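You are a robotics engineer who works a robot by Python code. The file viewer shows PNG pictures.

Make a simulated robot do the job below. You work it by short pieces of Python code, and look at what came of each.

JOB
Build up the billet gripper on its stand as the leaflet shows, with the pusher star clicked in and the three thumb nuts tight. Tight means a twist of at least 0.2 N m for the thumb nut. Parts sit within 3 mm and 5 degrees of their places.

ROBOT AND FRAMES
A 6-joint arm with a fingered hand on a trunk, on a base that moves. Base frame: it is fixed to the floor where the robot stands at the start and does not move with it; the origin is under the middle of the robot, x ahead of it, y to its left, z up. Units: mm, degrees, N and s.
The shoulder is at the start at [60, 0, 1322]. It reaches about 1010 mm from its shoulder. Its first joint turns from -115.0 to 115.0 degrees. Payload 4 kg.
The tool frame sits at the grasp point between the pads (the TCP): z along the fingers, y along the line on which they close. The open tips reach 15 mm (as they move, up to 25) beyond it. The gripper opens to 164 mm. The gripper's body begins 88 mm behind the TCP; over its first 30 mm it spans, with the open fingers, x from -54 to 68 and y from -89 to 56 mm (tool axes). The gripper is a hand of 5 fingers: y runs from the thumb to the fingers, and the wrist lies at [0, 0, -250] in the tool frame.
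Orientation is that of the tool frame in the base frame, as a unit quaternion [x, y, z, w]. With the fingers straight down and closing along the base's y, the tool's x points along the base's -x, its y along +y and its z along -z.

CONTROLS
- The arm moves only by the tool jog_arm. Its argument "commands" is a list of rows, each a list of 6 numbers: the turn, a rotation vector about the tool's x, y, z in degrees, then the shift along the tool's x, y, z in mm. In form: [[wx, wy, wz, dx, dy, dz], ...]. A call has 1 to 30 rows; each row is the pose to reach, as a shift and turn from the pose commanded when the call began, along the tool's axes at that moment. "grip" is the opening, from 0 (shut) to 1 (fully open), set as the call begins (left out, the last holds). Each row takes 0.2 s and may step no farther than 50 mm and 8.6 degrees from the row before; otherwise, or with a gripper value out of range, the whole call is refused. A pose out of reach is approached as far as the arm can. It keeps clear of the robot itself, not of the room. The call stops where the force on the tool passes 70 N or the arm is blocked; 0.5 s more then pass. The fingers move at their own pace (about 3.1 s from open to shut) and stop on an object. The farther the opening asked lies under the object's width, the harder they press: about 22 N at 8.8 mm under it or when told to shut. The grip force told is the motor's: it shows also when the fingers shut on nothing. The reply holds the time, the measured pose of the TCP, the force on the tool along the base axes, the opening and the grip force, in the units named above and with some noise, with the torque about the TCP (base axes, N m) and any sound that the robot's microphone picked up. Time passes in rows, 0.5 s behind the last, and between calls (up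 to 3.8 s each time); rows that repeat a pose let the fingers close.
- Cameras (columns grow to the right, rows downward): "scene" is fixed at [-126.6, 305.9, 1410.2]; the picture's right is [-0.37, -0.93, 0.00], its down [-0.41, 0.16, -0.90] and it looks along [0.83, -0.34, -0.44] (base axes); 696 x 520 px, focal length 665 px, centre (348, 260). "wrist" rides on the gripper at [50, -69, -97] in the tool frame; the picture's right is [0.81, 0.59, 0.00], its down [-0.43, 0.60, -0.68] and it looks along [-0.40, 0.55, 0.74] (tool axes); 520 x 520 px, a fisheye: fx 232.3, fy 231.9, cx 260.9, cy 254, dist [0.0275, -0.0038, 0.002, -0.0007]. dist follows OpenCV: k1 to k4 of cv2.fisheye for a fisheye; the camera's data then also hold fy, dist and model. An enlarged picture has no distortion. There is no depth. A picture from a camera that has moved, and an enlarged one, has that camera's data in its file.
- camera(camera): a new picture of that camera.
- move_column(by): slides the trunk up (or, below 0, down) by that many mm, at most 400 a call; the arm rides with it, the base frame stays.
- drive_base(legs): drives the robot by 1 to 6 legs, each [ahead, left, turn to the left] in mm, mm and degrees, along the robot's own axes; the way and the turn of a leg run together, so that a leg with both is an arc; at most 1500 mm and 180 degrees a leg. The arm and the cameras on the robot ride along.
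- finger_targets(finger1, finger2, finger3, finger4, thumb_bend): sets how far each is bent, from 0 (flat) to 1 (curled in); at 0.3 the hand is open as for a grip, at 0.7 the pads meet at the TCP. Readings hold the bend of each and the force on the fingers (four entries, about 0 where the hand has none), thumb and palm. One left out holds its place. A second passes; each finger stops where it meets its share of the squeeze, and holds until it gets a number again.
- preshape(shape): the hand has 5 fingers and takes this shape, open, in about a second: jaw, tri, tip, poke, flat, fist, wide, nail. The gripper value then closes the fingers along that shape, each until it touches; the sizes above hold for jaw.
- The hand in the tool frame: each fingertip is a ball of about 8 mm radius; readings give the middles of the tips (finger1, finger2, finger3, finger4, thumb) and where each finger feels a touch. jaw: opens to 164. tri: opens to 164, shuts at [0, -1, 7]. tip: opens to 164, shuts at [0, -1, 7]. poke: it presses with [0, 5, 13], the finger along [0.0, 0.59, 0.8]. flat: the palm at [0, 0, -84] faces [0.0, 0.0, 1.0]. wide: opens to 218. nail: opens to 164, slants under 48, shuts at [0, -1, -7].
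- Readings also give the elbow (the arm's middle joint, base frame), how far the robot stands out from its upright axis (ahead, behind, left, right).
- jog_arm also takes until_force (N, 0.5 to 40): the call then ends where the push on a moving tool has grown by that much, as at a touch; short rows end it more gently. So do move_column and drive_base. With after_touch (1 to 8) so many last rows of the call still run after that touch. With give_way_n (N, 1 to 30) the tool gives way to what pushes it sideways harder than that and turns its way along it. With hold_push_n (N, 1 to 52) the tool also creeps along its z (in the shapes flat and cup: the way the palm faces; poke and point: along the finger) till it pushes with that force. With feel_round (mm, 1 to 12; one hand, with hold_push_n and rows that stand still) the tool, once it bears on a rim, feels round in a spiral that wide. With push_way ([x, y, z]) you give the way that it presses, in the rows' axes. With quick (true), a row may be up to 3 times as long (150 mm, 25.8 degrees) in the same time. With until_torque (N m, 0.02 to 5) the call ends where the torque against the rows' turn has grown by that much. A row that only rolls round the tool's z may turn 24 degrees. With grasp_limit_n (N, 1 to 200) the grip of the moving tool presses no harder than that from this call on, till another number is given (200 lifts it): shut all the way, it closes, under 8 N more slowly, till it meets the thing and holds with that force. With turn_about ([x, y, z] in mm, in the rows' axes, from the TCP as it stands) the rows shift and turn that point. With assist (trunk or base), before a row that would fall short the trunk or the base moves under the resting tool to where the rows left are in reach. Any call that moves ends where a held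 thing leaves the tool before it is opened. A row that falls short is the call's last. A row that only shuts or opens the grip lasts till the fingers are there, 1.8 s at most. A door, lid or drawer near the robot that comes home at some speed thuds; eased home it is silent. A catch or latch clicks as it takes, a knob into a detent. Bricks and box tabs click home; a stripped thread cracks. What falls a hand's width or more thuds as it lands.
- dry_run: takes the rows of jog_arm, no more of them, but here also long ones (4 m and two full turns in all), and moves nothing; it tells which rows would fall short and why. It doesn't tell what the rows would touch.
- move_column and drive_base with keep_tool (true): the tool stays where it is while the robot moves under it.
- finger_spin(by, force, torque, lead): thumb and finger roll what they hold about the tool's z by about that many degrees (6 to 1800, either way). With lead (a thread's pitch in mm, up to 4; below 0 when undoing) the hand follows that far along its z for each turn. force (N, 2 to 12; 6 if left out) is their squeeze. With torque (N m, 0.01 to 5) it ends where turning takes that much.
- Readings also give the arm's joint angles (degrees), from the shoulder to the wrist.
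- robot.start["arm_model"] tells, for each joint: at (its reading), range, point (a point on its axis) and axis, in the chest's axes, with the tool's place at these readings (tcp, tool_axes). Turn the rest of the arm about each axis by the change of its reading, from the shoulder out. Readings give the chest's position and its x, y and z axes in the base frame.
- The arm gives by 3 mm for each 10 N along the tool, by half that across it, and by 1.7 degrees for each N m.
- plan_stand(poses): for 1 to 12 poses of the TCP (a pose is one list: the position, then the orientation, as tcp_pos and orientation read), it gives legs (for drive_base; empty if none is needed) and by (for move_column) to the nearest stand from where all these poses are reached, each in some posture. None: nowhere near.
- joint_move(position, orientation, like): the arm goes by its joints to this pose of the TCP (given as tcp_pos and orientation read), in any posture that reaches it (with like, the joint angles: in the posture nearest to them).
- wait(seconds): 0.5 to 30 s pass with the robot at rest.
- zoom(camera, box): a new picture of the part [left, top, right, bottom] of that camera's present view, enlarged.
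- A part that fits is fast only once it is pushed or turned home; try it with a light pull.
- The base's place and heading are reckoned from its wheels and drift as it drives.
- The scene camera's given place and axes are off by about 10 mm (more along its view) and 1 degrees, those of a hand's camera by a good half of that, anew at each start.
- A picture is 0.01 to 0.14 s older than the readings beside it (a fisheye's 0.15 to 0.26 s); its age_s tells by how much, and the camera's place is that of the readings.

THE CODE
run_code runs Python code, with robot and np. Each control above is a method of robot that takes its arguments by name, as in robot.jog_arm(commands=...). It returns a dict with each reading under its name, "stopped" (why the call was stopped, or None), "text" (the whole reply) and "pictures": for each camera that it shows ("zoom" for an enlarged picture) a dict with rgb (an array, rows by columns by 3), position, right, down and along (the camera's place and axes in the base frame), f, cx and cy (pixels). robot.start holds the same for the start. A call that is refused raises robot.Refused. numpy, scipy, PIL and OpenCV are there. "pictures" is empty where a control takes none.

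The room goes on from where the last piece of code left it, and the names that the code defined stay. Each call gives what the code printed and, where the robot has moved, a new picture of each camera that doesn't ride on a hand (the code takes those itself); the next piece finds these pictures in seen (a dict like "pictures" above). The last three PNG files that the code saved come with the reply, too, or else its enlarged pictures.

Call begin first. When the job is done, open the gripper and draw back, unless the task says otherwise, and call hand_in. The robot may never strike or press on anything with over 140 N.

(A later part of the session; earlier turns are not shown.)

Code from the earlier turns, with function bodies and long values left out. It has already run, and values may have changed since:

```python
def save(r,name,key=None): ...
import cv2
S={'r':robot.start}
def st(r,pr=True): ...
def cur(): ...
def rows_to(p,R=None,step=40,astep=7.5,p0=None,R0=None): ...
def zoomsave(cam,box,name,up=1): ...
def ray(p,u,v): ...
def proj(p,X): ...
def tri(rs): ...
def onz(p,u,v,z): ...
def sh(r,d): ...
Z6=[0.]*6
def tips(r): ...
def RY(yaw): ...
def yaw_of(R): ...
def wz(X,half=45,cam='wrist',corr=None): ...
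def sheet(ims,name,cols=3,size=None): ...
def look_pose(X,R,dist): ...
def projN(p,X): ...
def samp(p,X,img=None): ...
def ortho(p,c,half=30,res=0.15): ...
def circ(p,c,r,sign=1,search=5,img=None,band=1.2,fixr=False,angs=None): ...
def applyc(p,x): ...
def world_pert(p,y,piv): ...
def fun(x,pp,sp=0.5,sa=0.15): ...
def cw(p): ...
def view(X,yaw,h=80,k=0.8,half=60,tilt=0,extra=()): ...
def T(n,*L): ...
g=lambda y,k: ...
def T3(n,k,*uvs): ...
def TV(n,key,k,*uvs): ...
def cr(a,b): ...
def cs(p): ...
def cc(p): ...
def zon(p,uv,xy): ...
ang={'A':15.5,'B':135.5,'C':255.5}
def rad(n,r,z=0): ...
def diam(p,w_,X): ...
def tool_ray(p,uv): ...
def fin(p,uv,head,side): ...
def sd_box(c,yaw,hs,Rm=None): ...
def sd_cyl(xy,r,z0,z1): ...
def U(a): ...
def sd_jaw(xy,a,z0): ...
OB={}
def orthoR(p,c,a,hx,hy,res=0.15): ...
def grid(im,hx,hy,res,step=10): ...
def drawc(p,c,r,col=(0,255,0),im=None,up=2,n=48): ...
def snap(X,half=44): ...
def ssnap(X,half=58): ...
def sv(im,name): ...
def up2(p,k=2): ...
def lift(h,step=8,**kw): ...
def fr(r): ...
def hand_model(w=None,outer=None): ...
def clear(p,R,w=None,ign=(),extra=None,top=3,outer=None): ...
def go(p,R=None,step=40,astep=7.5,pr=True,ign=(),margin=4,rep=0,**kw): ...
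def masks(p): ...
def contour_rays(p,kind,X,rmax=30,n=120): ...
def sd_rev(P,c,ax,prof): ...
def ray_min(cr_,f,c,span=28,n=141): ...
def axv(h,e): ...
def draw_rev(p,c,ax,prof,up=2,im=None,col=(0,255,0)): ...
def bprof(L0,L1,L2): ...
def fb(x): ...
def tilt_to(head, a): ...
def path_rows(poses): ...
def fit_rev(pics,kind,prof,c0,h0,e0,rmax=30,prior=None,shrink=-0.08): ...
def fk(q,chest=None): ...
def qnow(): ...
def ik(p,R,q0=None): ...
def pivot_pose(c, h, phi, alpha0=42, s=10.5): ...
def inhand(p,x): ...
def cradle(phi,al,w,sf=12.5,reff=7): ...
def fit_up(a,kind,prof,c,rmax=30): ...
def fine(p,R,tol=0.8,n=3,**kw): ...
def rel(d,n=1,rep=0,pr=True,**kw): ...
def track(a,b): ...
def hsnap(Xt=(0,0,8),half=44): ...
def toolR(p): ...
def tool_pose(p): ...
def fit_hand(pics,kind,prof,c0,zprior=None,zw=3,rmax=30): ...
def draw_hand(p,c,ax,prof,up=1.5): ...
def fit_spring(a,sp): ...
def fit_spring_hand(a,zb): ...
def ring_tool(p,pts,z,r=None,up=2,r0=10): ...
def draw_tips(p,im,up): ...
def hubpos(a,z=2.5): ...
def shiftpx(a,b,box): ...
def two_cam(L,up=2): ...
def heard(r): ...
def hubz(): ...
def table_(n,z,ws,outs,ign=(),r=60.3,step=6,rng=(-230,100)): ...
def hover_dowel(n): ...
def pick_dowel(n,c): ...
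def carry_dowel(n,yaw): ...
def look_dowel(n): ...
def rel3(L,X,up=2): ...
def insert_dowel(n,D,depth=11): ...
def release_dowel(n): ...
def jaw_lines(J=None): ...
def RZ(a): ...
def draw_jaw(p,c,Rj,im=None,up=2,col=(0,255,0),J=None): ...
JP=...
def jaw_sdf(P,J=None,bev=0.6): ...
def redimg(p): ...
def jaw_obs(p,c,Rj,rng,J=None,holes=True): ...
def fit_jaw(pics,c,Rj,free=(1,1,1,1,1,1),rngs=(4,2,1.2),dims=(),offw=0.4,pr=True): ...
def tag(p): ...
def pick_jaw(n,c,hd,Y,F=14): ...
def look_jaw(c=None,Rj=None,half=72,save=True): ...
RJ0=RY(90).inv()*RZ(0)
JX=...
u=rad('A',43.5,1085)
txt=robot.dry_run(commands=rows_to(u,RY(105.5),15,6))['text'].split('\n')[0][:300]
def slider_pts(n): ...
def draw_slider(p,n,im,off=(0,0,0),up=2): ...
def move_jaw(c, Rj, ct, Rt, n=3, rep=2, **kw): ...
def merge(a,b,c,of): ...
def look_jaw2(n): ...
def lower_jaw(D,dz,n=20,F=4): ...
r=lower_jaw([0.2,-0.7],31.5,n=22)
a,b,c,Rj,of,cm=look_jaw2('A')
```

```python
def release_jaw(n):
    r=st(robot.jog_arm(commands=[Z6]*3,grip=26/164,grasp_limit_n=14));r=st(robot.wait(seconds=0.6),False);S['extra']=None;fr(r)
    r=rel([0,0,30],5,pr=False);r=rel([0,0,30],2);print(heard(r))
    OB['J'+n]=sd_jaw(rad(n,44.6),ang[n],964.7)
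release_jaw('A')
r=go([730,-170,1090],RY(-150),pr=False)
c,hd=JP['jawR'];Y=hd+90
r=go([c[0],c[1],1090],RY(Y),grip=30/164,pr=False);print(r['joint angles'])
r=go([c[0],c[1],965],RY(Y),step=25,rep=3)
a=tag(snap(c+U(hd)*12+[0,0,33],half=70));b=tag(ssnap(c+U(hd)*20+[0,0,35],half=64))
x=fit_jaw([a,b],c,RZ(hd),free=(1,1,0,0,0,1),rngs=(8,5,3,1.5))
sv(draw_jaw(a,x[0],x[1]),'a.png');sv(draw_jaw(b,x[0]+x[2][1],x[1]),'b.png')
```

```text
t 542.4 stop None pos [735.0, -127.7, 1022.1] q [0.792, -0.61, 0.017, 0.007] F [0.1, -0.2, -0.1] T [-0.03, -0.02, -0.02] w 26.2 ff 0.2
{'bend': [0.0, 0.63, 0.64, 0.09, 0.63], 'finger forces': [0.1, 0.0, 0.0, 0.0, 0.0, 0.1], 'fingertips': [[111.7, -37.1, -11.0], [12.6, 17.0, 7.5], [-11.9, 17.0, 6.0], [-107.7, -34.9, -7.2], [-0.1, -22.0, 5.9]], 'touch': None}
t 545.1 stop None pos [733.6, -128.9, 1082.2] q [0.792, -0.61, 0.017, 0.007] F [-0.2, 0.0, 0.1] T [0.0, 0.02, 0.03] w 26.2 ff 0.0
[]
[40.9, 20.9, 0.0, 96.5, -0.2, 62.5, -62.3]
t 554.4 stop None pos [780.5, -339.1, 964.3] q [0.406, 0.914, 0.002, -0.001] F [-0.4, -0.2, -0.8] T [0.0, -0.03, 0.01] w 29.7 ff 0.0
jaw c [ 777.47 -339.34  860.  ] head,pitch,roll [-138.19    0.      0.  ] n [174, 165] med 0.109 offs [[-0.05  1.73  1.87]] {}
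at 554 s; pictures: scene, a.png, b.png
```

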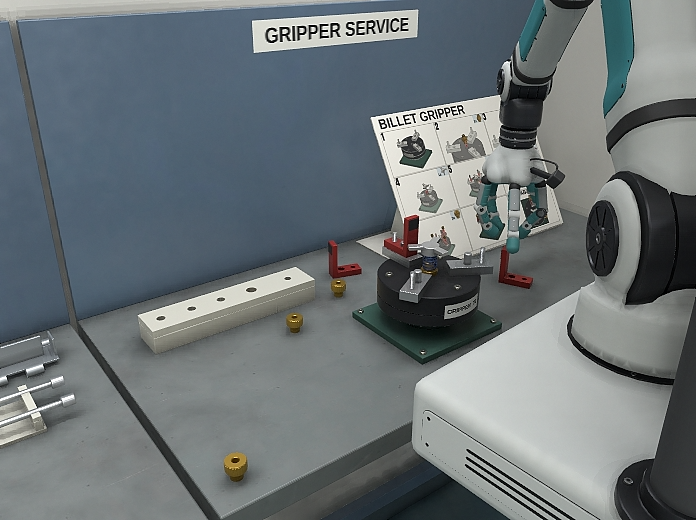

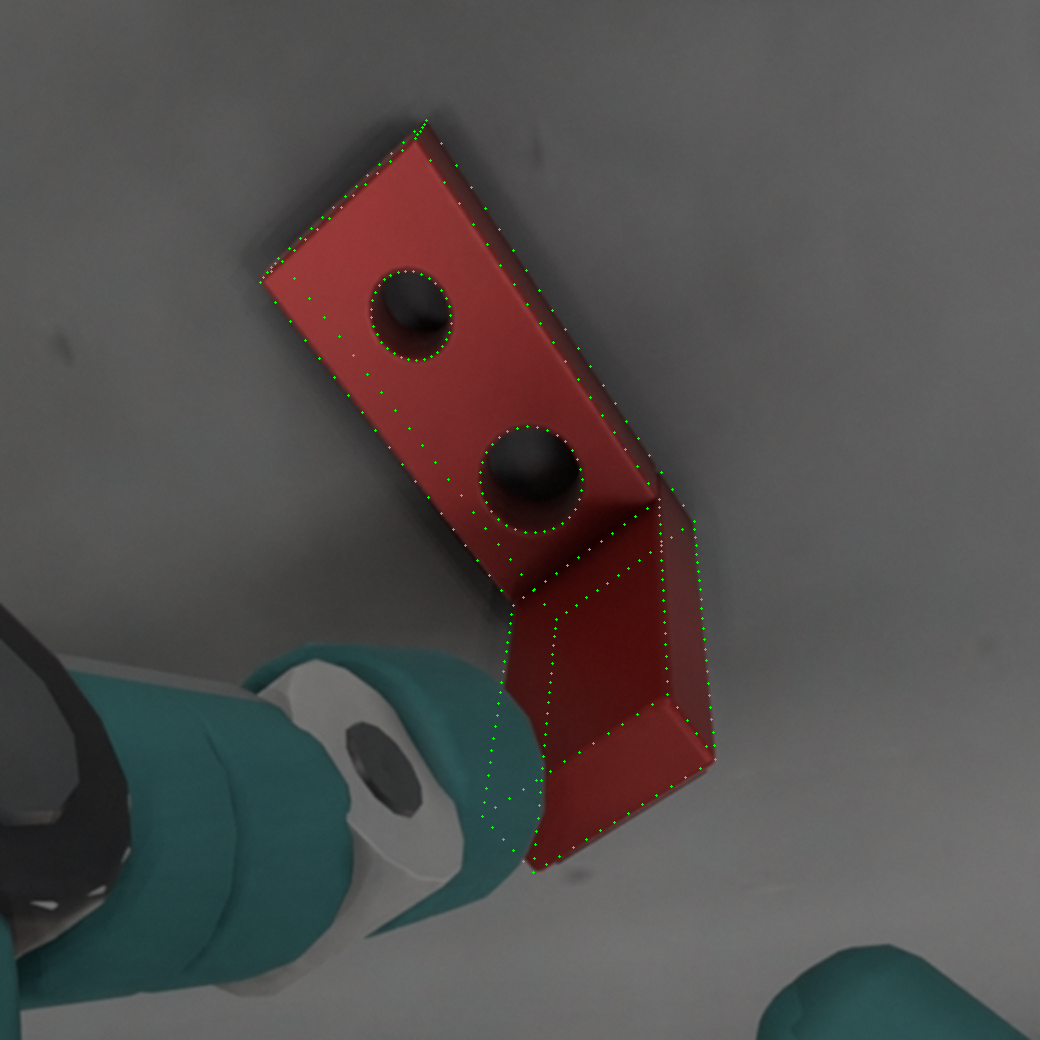

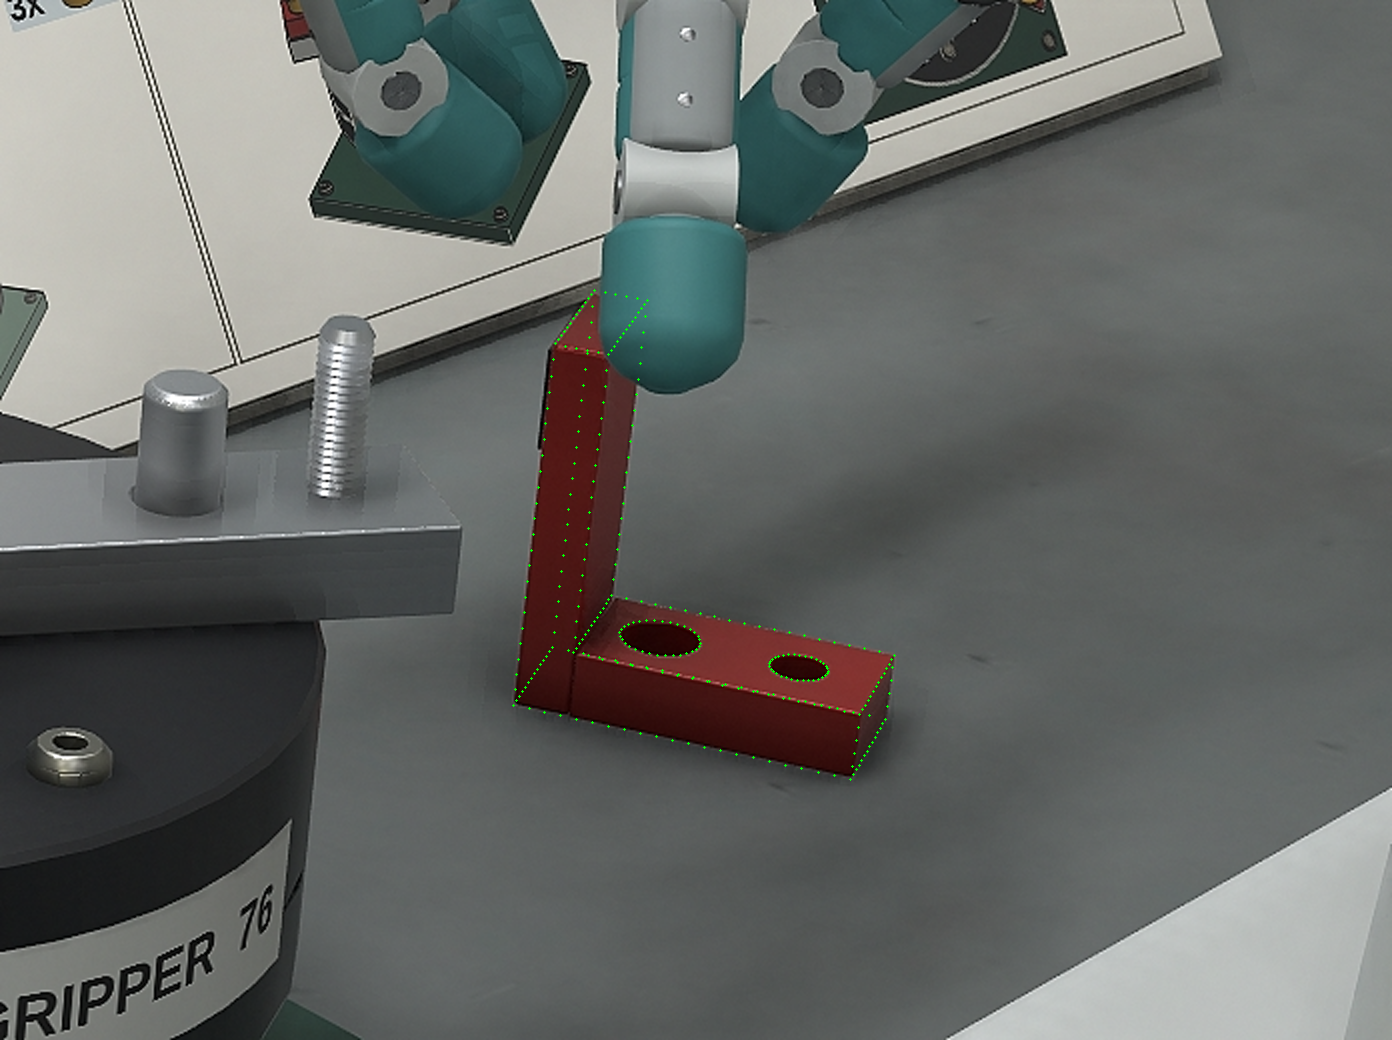

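```python
c=x[0]+[0,0.4,0];hd=-138.2;Y=hd+90
pick_jaw('jawR',c,hd,Y)
S['jc']=np.array([0,-1.5,58]);S['jR']=RJ0;S['extra']=JX
a,b,c,Rj,of=look_jaw()
def carry_jaw(n,via=None):
    p,R=cur();go([p[0],p[1],1000],R,step=12,pr=False);go([p[0],p[1],1085],R,step=15,pr=False)
    if via: go(via[0],RY(via[1]),step=15,astep=6,pr=False)
    Rt=RZ(ang[n])*S['jR'].inv();off=Rt.apply(S['jc'])
    t=rad(n,44.6,1085);t[:2]-=off[:2]
    r=go(t,Rt,step=15,astep=6,rep=1,pr=False);print(r['joint angles']);fr(r)
    r=go([t[0],t[1],1056],Rt,step=6,rep=3,margin=1,until_force=4)
    return look_jaw2(n)
a,b,c,Rj,of,cm=carry_jaw('C')
```

```text
t 557.1 stop None pos [778.4, -338.8, 918.1] q [0.41, 0.912, -0.002, 0.0] F [0.2, -0.4, 0.5] T [0.01, 0.0, 0.0] w 29.7 ff 0.2
t 559.4 stop None pos [778.6, -338.5, 918.0] q [0.406, 0.914, 0.0, -0.001] F [-0.1, 0.1, 0.3] T [0.01, 0.01, 0.03] w 7.1 ff 13.9
{'bend': [0.23, 0.68, 0.68, 0.23, 0.68], 'finger forces': [0.0, 9.6, 8.5, 0.0, 14.1, 0.0], 'fingertips': [[93.5, -30.9, 2.8], [6.3, 10.3, 6.7], [-6.5, 10.2, 6.5], [-93.8, -31.6, 3.1], [0.1, -12.0, 7.3]], 'touch': [None, [4.7, 4.9, 7.2], [-4.9, 5.1, 6.1], None, [0.5, -5.6, 6.6]]}
t 562.1 stop None pos [778.2, -338.6, 932.7] q [0.406, 0.914, 0.0, -0.001] F [-0.4, -0.8, -1.1] T [-0.03, 0.0, -0.02] w 95.6 ff 14.1
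{'bend': [0.11, 0.68, 0.68, 0.1, 0.68], 'finger forces': [0.0, 7.7, 7.7, 0.1, 12.0, 0.0], 'fingertips': [[106.4, -35.2, -7.4], [7.1, 10.2, 8.0], [-6.5, 9.8, 6.7], [-109.7, -35.5, -8.4], [-0.7, -11.0, 6.0]], 'touch': [None, [4.7, 6.1, 6.5], [-5.2, 6.3, 6.6], None, [-0.1, -5.8, 5.7]]}
[]
jaw c [ 778.61 -340.42  877.26] head,pitch,roll [-137.51   -0.61    1.91] n [145, 98] med 0.093 offs [[-0.16  0.28 -0.17]] {}
in hand [-1.73 -0.87 55.44] [ 2.02 -0.55  0.4 ]
[25.6, 3.4, 0.0, 120.4, 1.0, 58.0, -81.0]
{'bend': [0.11, 0.67, 0.68, 0.1, 0.68], 'finger forces': [0.0, 7.7, 7.9, 0.0, 12.0, 0.0], 'fingertips': [[106.4, -35.2, -7.4], [7.1, 10.2, 8.0], [-6.5, 9.8, 6.7], [-109.7, -35.5, -8.4], [-0.7, -11.0, 6.0]], 'touch': [None, [5.2, 5.9, 6.5], [-4.9, 5.5, 7.0], None, [-0.3, -5.7, 6.5]]}
t 571.0 stop None pos [682.3, -182.2, 1055.2] q [0.13, 0.991, 0.006, -0.016] F [0.7, 0.5, -1.5] T [0.02, 0.01, 0.01] w 95.6 ff 14.1
jaw c [ 682.75 -183.05  999.69] head,pitch,roll [-104.28    0.16   -0.36] n [124, 131] med 0.088 offs [[ 0.09  1.86 -0.14]] {}
merged [ 683.64 -182.26  998.69] to target [ 1.82 -0.28 33.99]
at 571 s; pictures: scene, a.png, b.png
```

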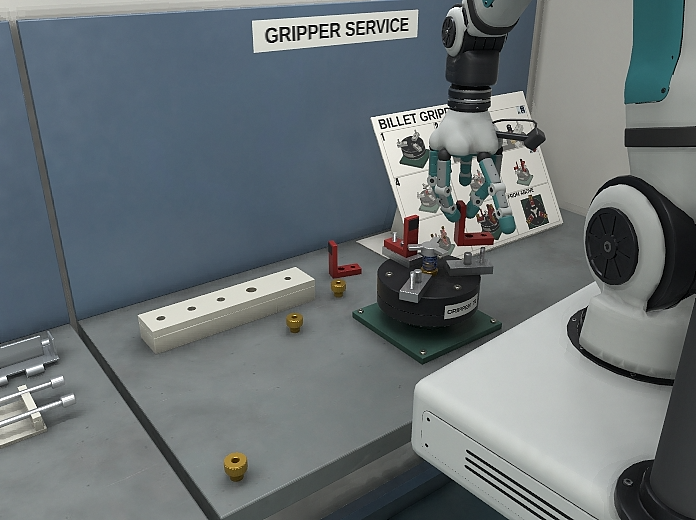

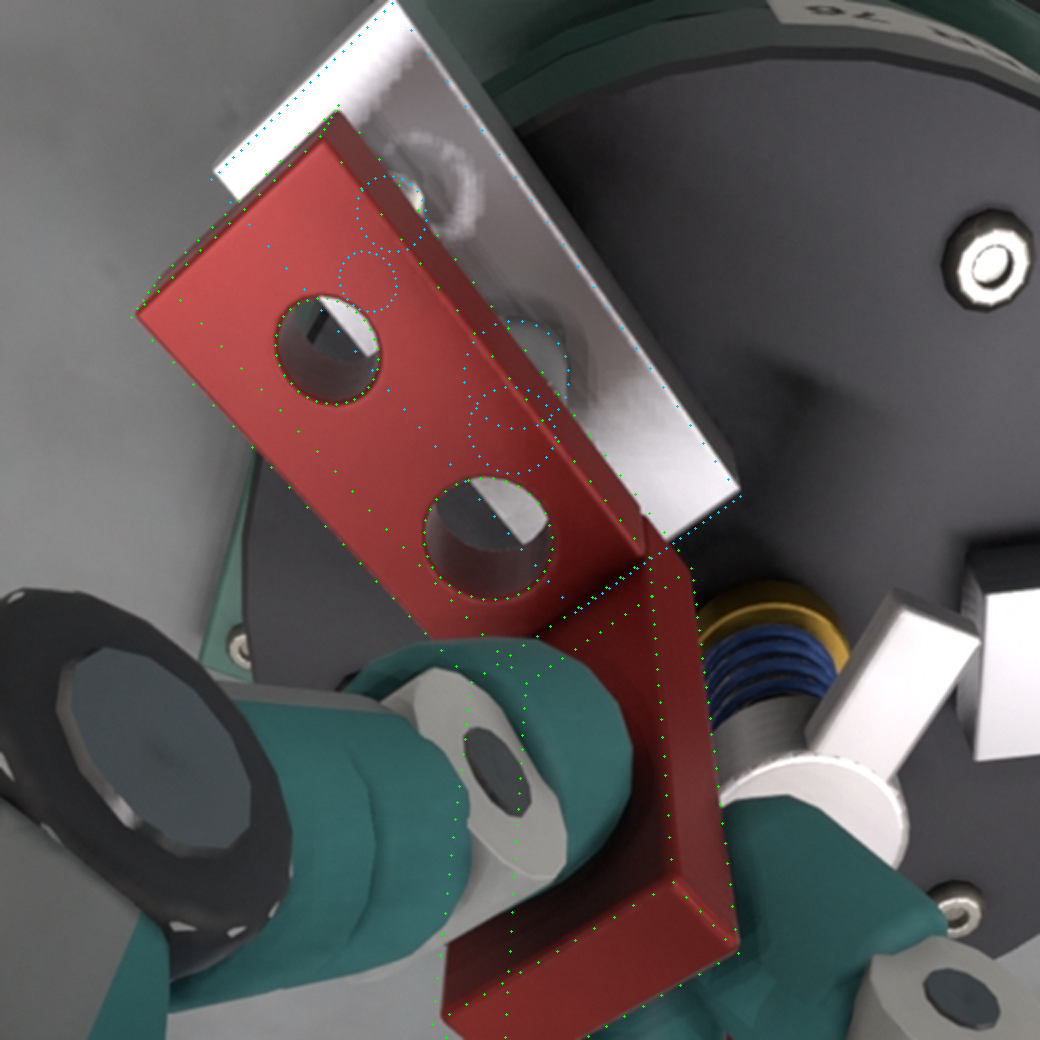

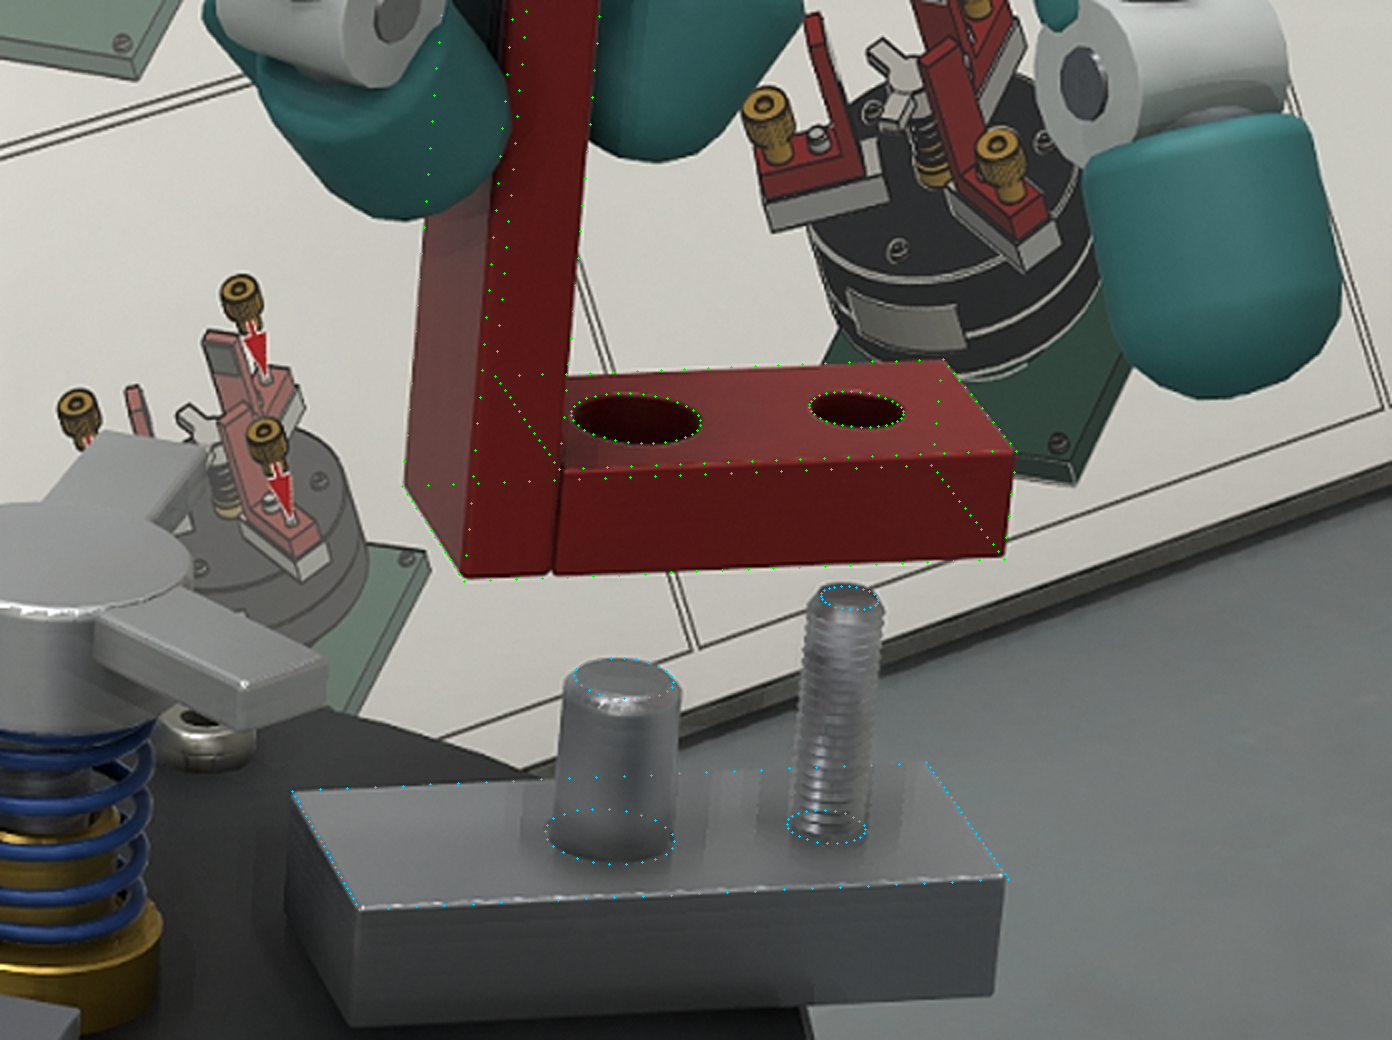

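```python
r=move_jaw(cm,Rj,rad('C',44.6,994.5)+[-0.2,-0.4,0],RZ(255.5),n=3,rep=3,until_force=4)
a,b,c,Rj,of,cm=look_jaw2('C')
```

```text
t 572.4 stop None pos [680.0, -181.0, 1050.9] q [0.132, 0.991, 0.006, -0.012] F [-0.3, 0.0, -0.9] T [0.01, 0.04, 0.0] w 95.6 ff 13.8
jaw c [ 680.8  -182.71  995.53] head,pitch,roll [-1.0411e+02  1.0000e-01  4.0000e-02] n [130, 128] med 0.084 offs [[ 0.09  1.56 -0.72]] {}
merged [ 681.68 -181.98  994.14] to target [-1.400e-01 -1.000e-02  2.944e+01]
at 572 s; pictures: scene, a.png, b.png
```

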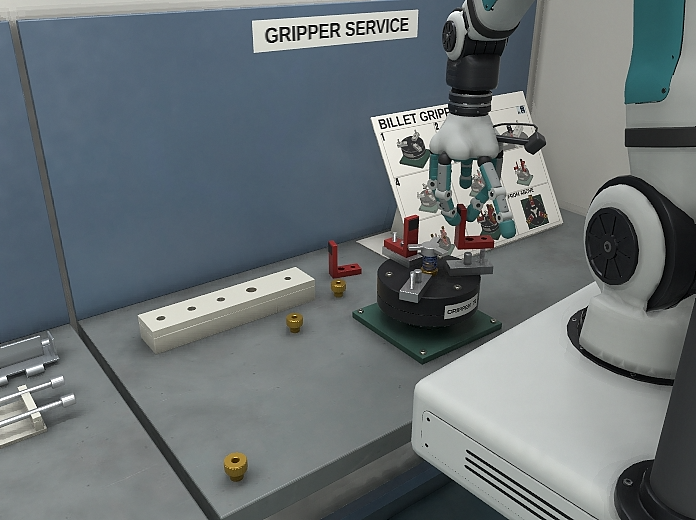

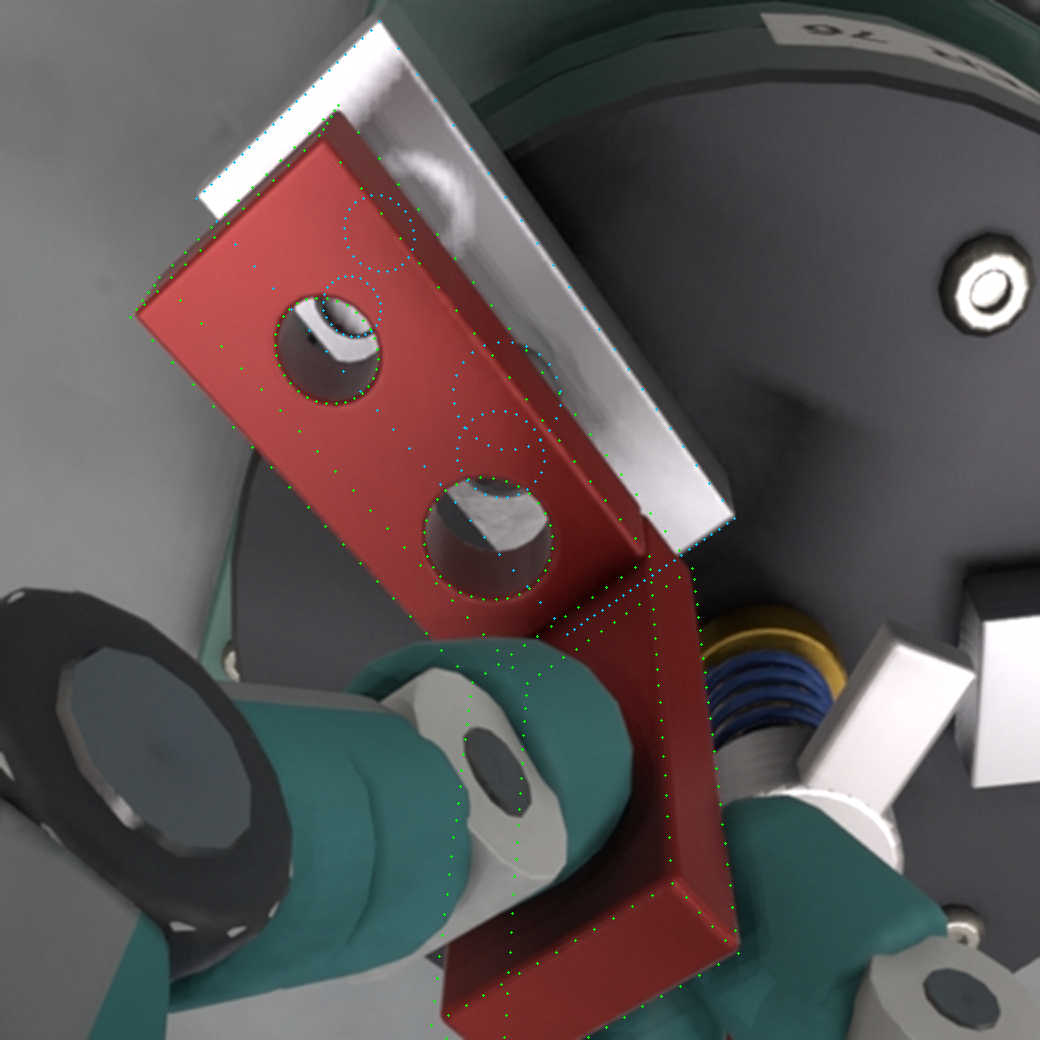

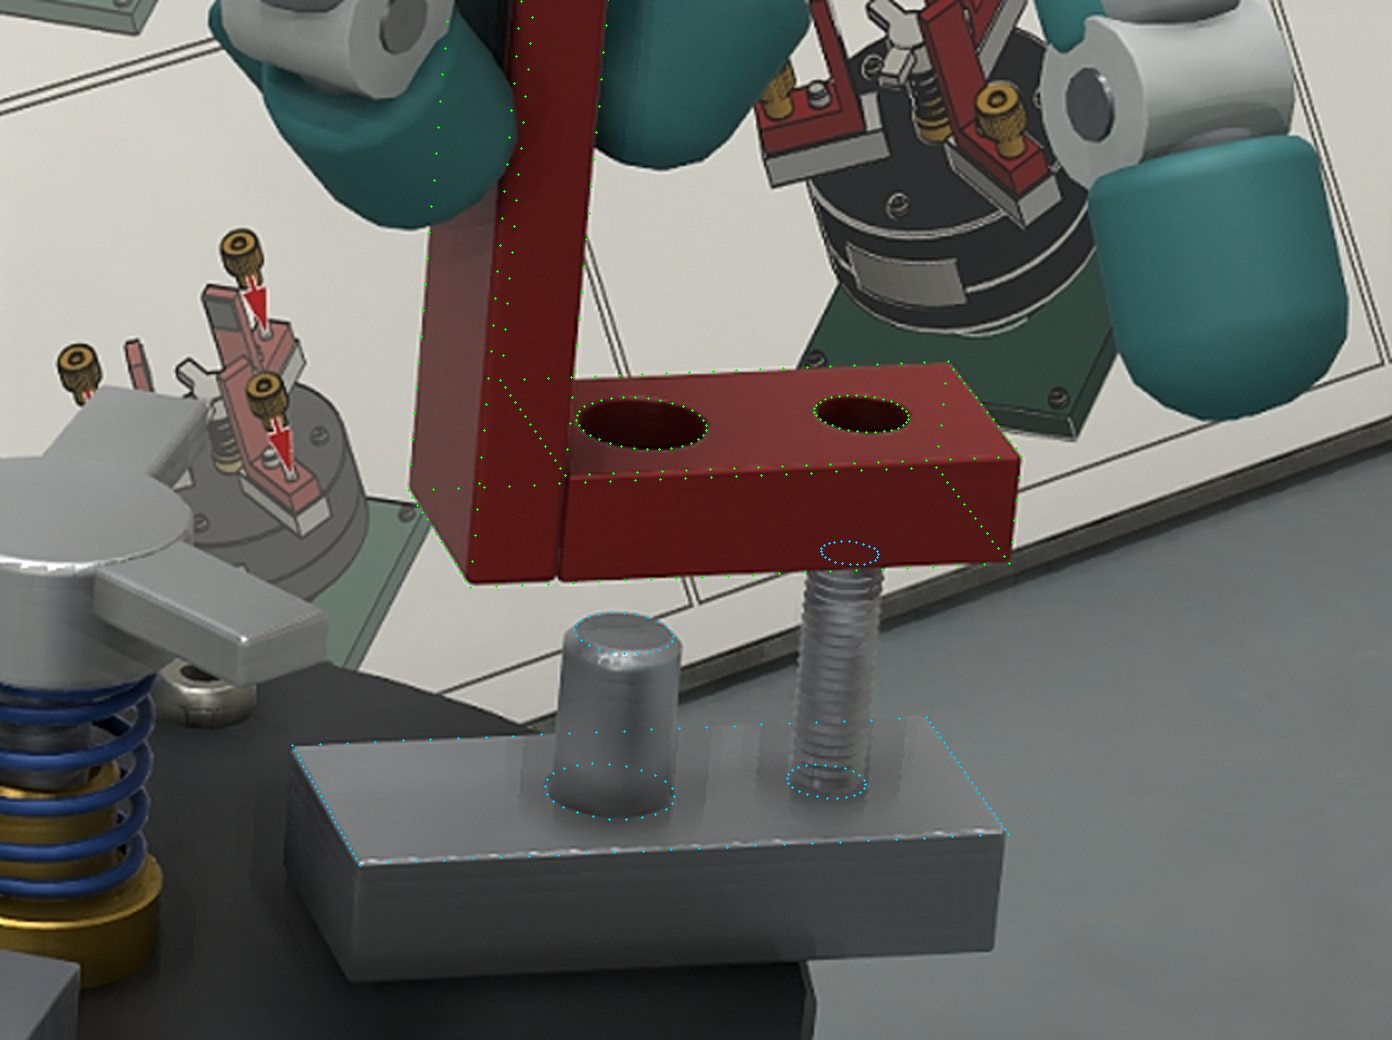

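```python
r=lower_jaw([0,0.1],31.5,n=22)
a,b,c,Rj,of,cm=look_jaw2('C')
```

```text
t 577.5 stop stopped in row 22: the force on the tool changed by as much as was asked; the commanded pose now lies on the row's line, as far along as the tool got pos [680.3, -181.7, 1021.9] q [0.131, 0.991, 0.007, -0.012] F [-0.1, 0.7, -0.2] T [-0.01, 0.01, -0.02] w 95.6 ff 14.6
{'bend': [0.11, 0.67, 0.68, 0.1, 0.68], 'finger forces': [0.0, 8.2, 8.3, 0.0, 12.2, 0.1], 'fingertips': [[106.4, -35.2, -7.4], [7.1, 10.2, 8.0], [-6.5, 9.8, 6.7], [-109.7, -35.5, -8.4], [-0.7, -11.0, 6.0]], 'touch': [None, [4.6, 5.6, 6.8], [-5.4, 6.2, 6.5], None, [-0.3, -6.5, 5.7]]}
[]
jaw c [ 680.05 -183.13  965.8 ] head,pitch,roll [-1.0429e+02 -5.0000e-02  6.8000e-01] n [124, 118] med 0.111 offs [[0.13 1.65 0.25]] {}
merged [ 680.82 -182.47  965.21] to target [-1.   -0.49  0.51]
at 578 s; pictures: scene, a.png, b.png
```

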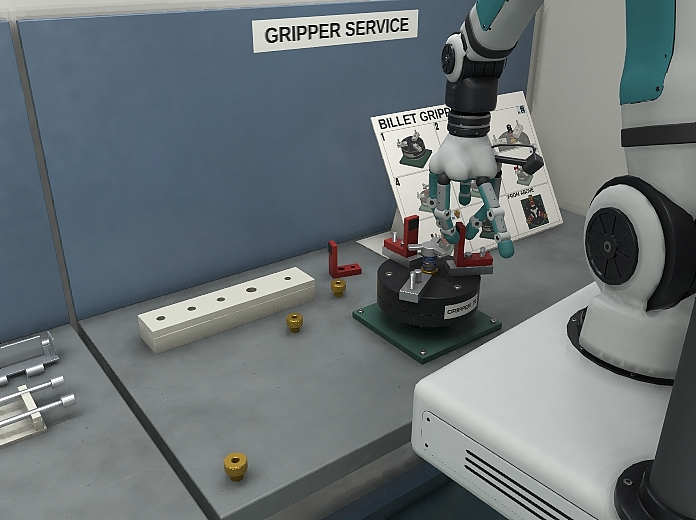

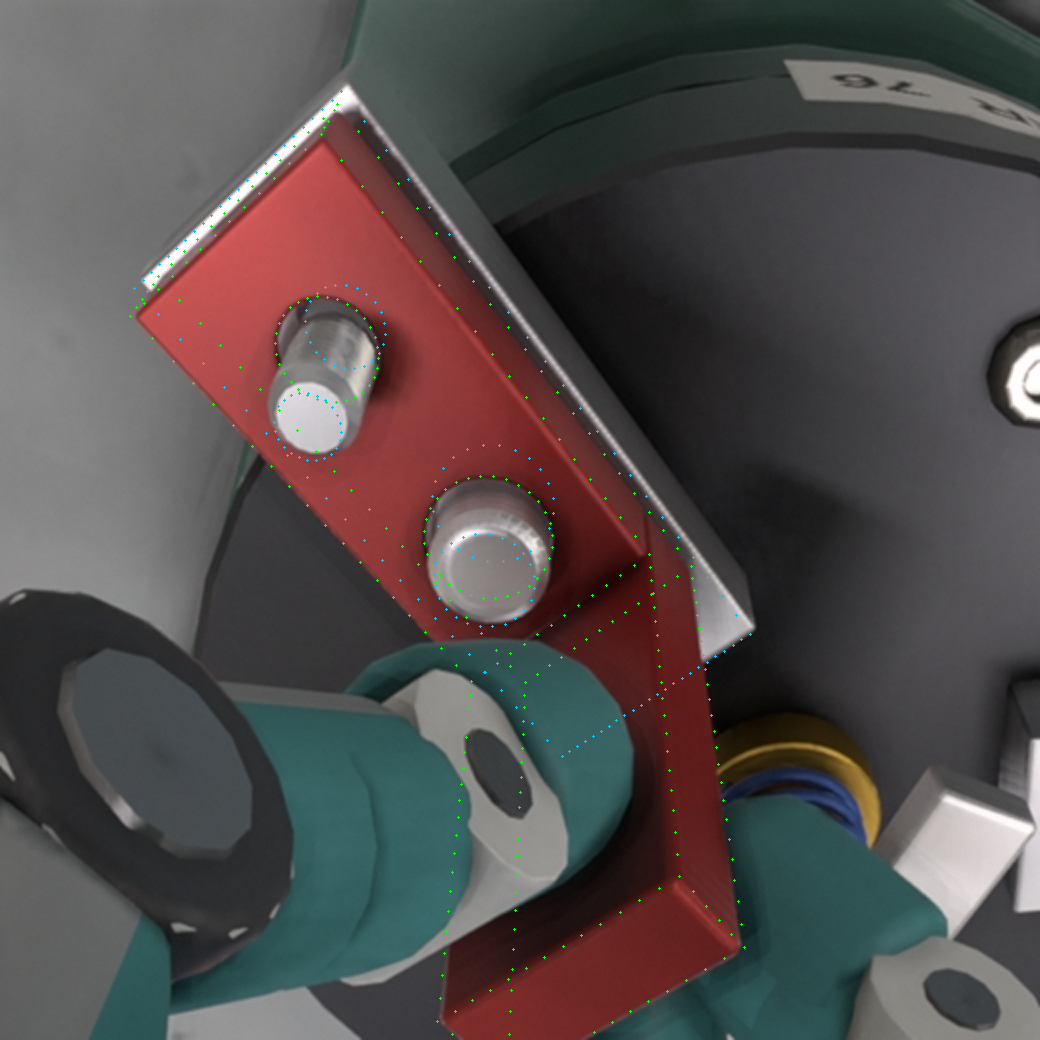

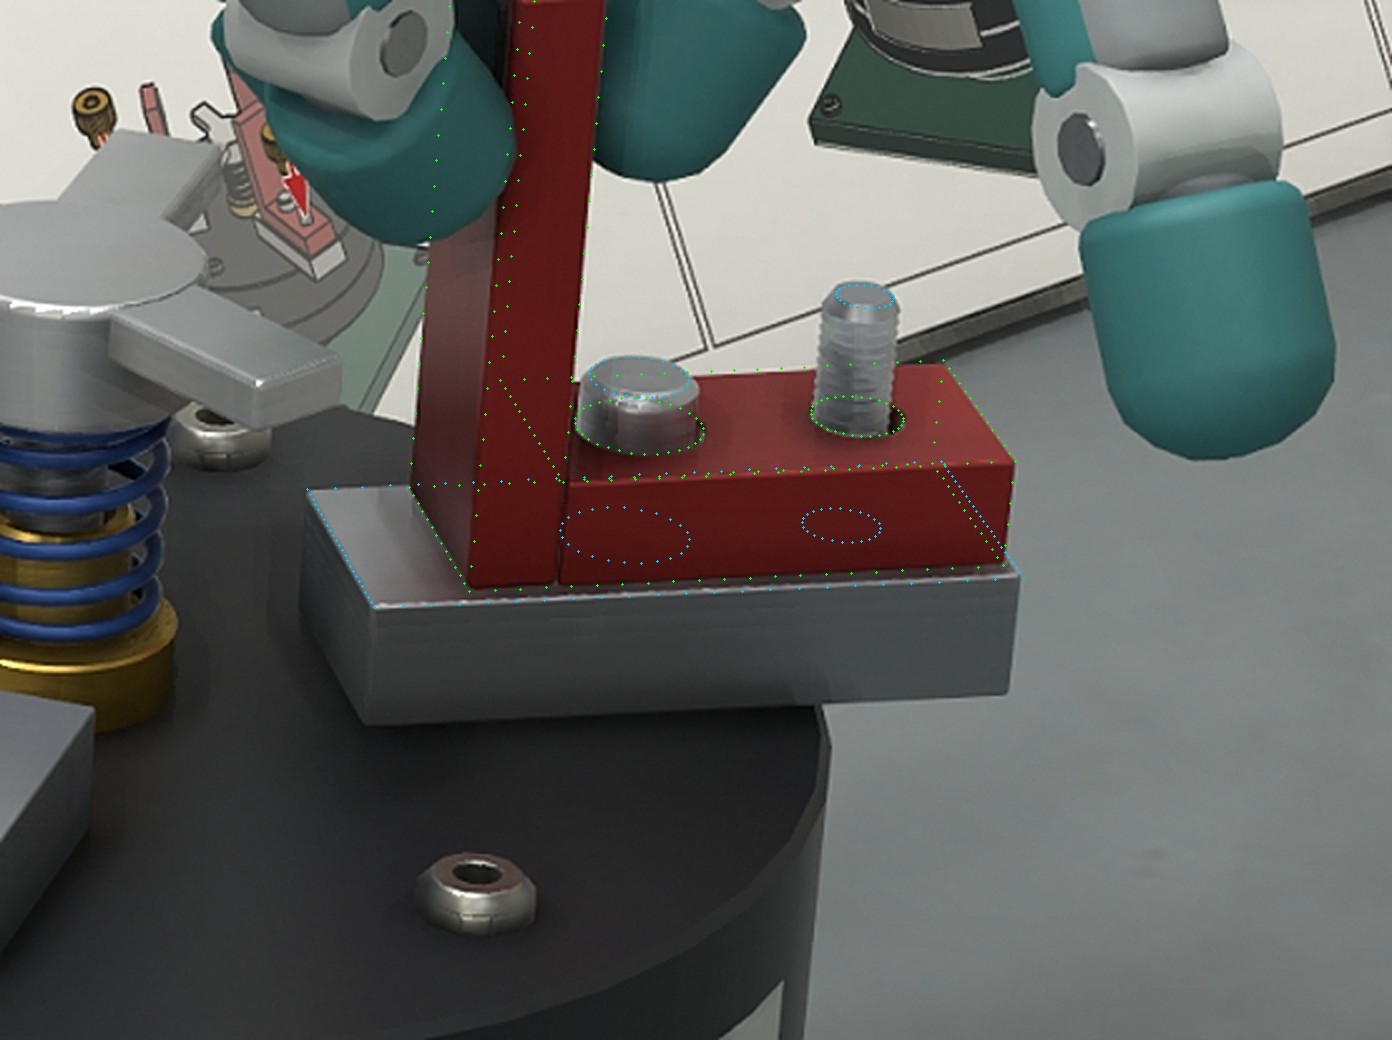

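```python
release_jaw('C')
c,hd=JP['jawM']
for z in (1060,1000,960,919):
    for o in (118,103,90,65):
        print(z,o,clear([c[0],c[1],z],RY(hd+90),30,['jawM'],outer=o))
```

```text
t 579.3 stop None pos [680.3, -181.8, 1021.9] q [0.132, 0.991, 0.006, -0.012] F [-0.6, -0.1, -0.1] T [0.02, 0.03, -0.02] w 26.3 ff 0.0
{'bend': [0.0, 0.64, 0.63, 0.0, 0.63], 'finger forces': [0.1, 0.1, 0.0, 0.0, 0.1, 0.0], 'fingertips': [[111.7, -35.1, -10.8], [13.2, 17.9, 6.4], [-12.2, 17.6, 7.1], [-112.9, -36.9, -11.4], [-0.1, -21.2, 6.8]], 'touch': None}
t 582.0 stop None pos [679.8, -182.0, 1083.0] q [0.132, 0.991, 0.004, -0.012] F [1.1, -1.0, 0.0] T [-0.02, 0.0, 0.02] w 26.3 ff 0.0
[]
1060 118 [(-0.8, 'wall'), (48.2, 'leaflet'), (60.8, 'JA')]
1060 103 [(11.7, 'wall'), (56.6, 'leaflet'), (68.5, 'studA')]
1060 90 [(22.5, 'wall'), (63.9, 'leaflet'), (70.9, 'studA')]
1060 65 [(40.3, 'wall'), (76.0, 'leaflet'), (88.3, 'studA')]
1000 118 [(-0.8, 'wall'), (22.2, 'studA'), (25.0, 'JA')]
1000 103 [(11.7, 'wall'), (25.0, 'JA'), (30.5, 'studA')]
1000 90 [(22.5, 'wall'), (33.2, 'JA'), (37.3, 'sliderA')]
1000 65 [(40.3, 'wall'), (56.8, 'JA'), (58.9, 'sliderA')]
960 118 [(-0.8, 'wall'), (1.3, 'sliderA'), (2.6, 'JA')]
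960 103 [(11.7, 'wall'), (14.9, 'sliderA'), (17.5, 'JA')]
960 90 [(22.5, 'wall'), (27.8, 'sliderA'), (31.2, 'JA')]
960 65 [(40.3, 'wall'), (49.9, 'sliderA'), (51.1, 'JA')]
919 118 [(-0.8, 'wall'), (10.3, 'sliderA'), (18.3, 'body')]
919 103 [(11.7, 'wall'), (24.0, 'sliderA'), (32.0, 'JA')]
919 90 [(22.5, 'wall'), (31.6, 'nutB'), (34.4, 'sliderA')]
919 65 [(26.6, 'nutB'), (38.8, 'rack'), (40.3, 'wall')]
at 582 s; pictures: scene
```

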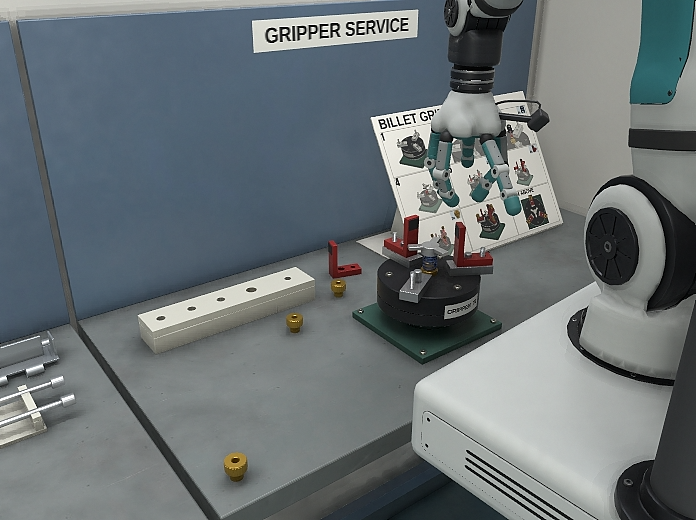

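```python
r=go([700,-130,1100],RY(-0.3),grip=30/164,pr=False)
r=st(robot.finger_targets(finger1=0.48,finger4=0.48));r=st(robot.wait(seconds=1));fr(r)
c,hd=JP['jawM'];Y=hd+90
r=go([c[0]-20,c[1],1090],RY(Y),pr=False,margin=20);fr(r)
r=go([c[0],c[1],960],RY(Y),step=20,rep=3,margin=15,until_force=5);fr(r)
a=tag(snap(c+U(hd)*12+[0,0,33],half=70));b=tag(ssnap(c+U(hd)*20+[0,0,35],half=64))
x=fit_jaw([a,b],c,RZ(hd),free=(1,1,0,0,0,1),rngs=(5,3,1.5))
sv(draw_jaw(a,x[0],x[1]),'a.png');sv(draw_jaw(b,x[0]+x[2][1],x[1]),'b.png')
```

```text
t 584.1 stop None pos [700.9, -129.7, 1098.6] q [0.003, 1.0, 0.003, -0.001] F [0.3, -0.5, -0.4] T [0.0, 0.0, 0.0] w 74.4 ff 0.0
t 585.1 stop None pos [700.9, -129.7, 1098.6] q [0.003, 1.0, 0.003, -0.001] F [-0.1, -0.2, -0.8] T [0.01, 0.03, 0.01] w 50.2 ff 0.1
{'bend': [0.4, 0.63, 0.63, 0.37, 0.62], 'finger forces': [0.0, 0.0, 0.0, 0.1, 0.1, 0.1], 'fingertips': [[64.8, -20.7, 9.9], [14.4, 19.2, 6.4], [-13.7, 18.1, 7.5], [-71.7, -22.8, 10.6], [-0.6, -22.9, 6.6]], 'touch': None}
{'bend': [0.48, 0.63, 0.63, 0.43, 0.62], 'finger forces': [0.0, 0.1, 0.0, 0.0, 0.0, 0.1], 'fingertips': [[50.7, -16.6, 7.4], [14.4, 19.2, 6.4], [-13.7, 18.1, 7.5], [-60.4, -19.5, 10.3], [-0.6, -22.9, 6.6]], 'touch': None}
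t 592.6 stop None pos [905.6, -55.4, 960.2] q [0.001, 1.0, -0.001, 0.0] F [-0.9, 0.4, 1.0] T [0.0, -0.01, 0.01] w 36.1 ff 0.0
{'bend': [0.48, 0.63, 0.63, 0.48, 0.62], 'finger forces': [0.0, 0.0, 0.1, 0.0, 0.0, 0.1], 'fingertips': [[51.2, -15.0, 6.6], [14.4, 19.2, 6.4], [-13.7, 18.1, 7.5], [-50.5, -15.9, 5.7], [-0.6, -22.9, 6.6]], 'touch': None}
jaw c [905.74 -59.18 860.  ] head,pitch,roll [-90.03   0.     0.  ] n [171, 159] med 0.132 offs [[-0.29  2.43 -0.38]] {}
at 593 s; pictures: scene, a.png, b.png
```

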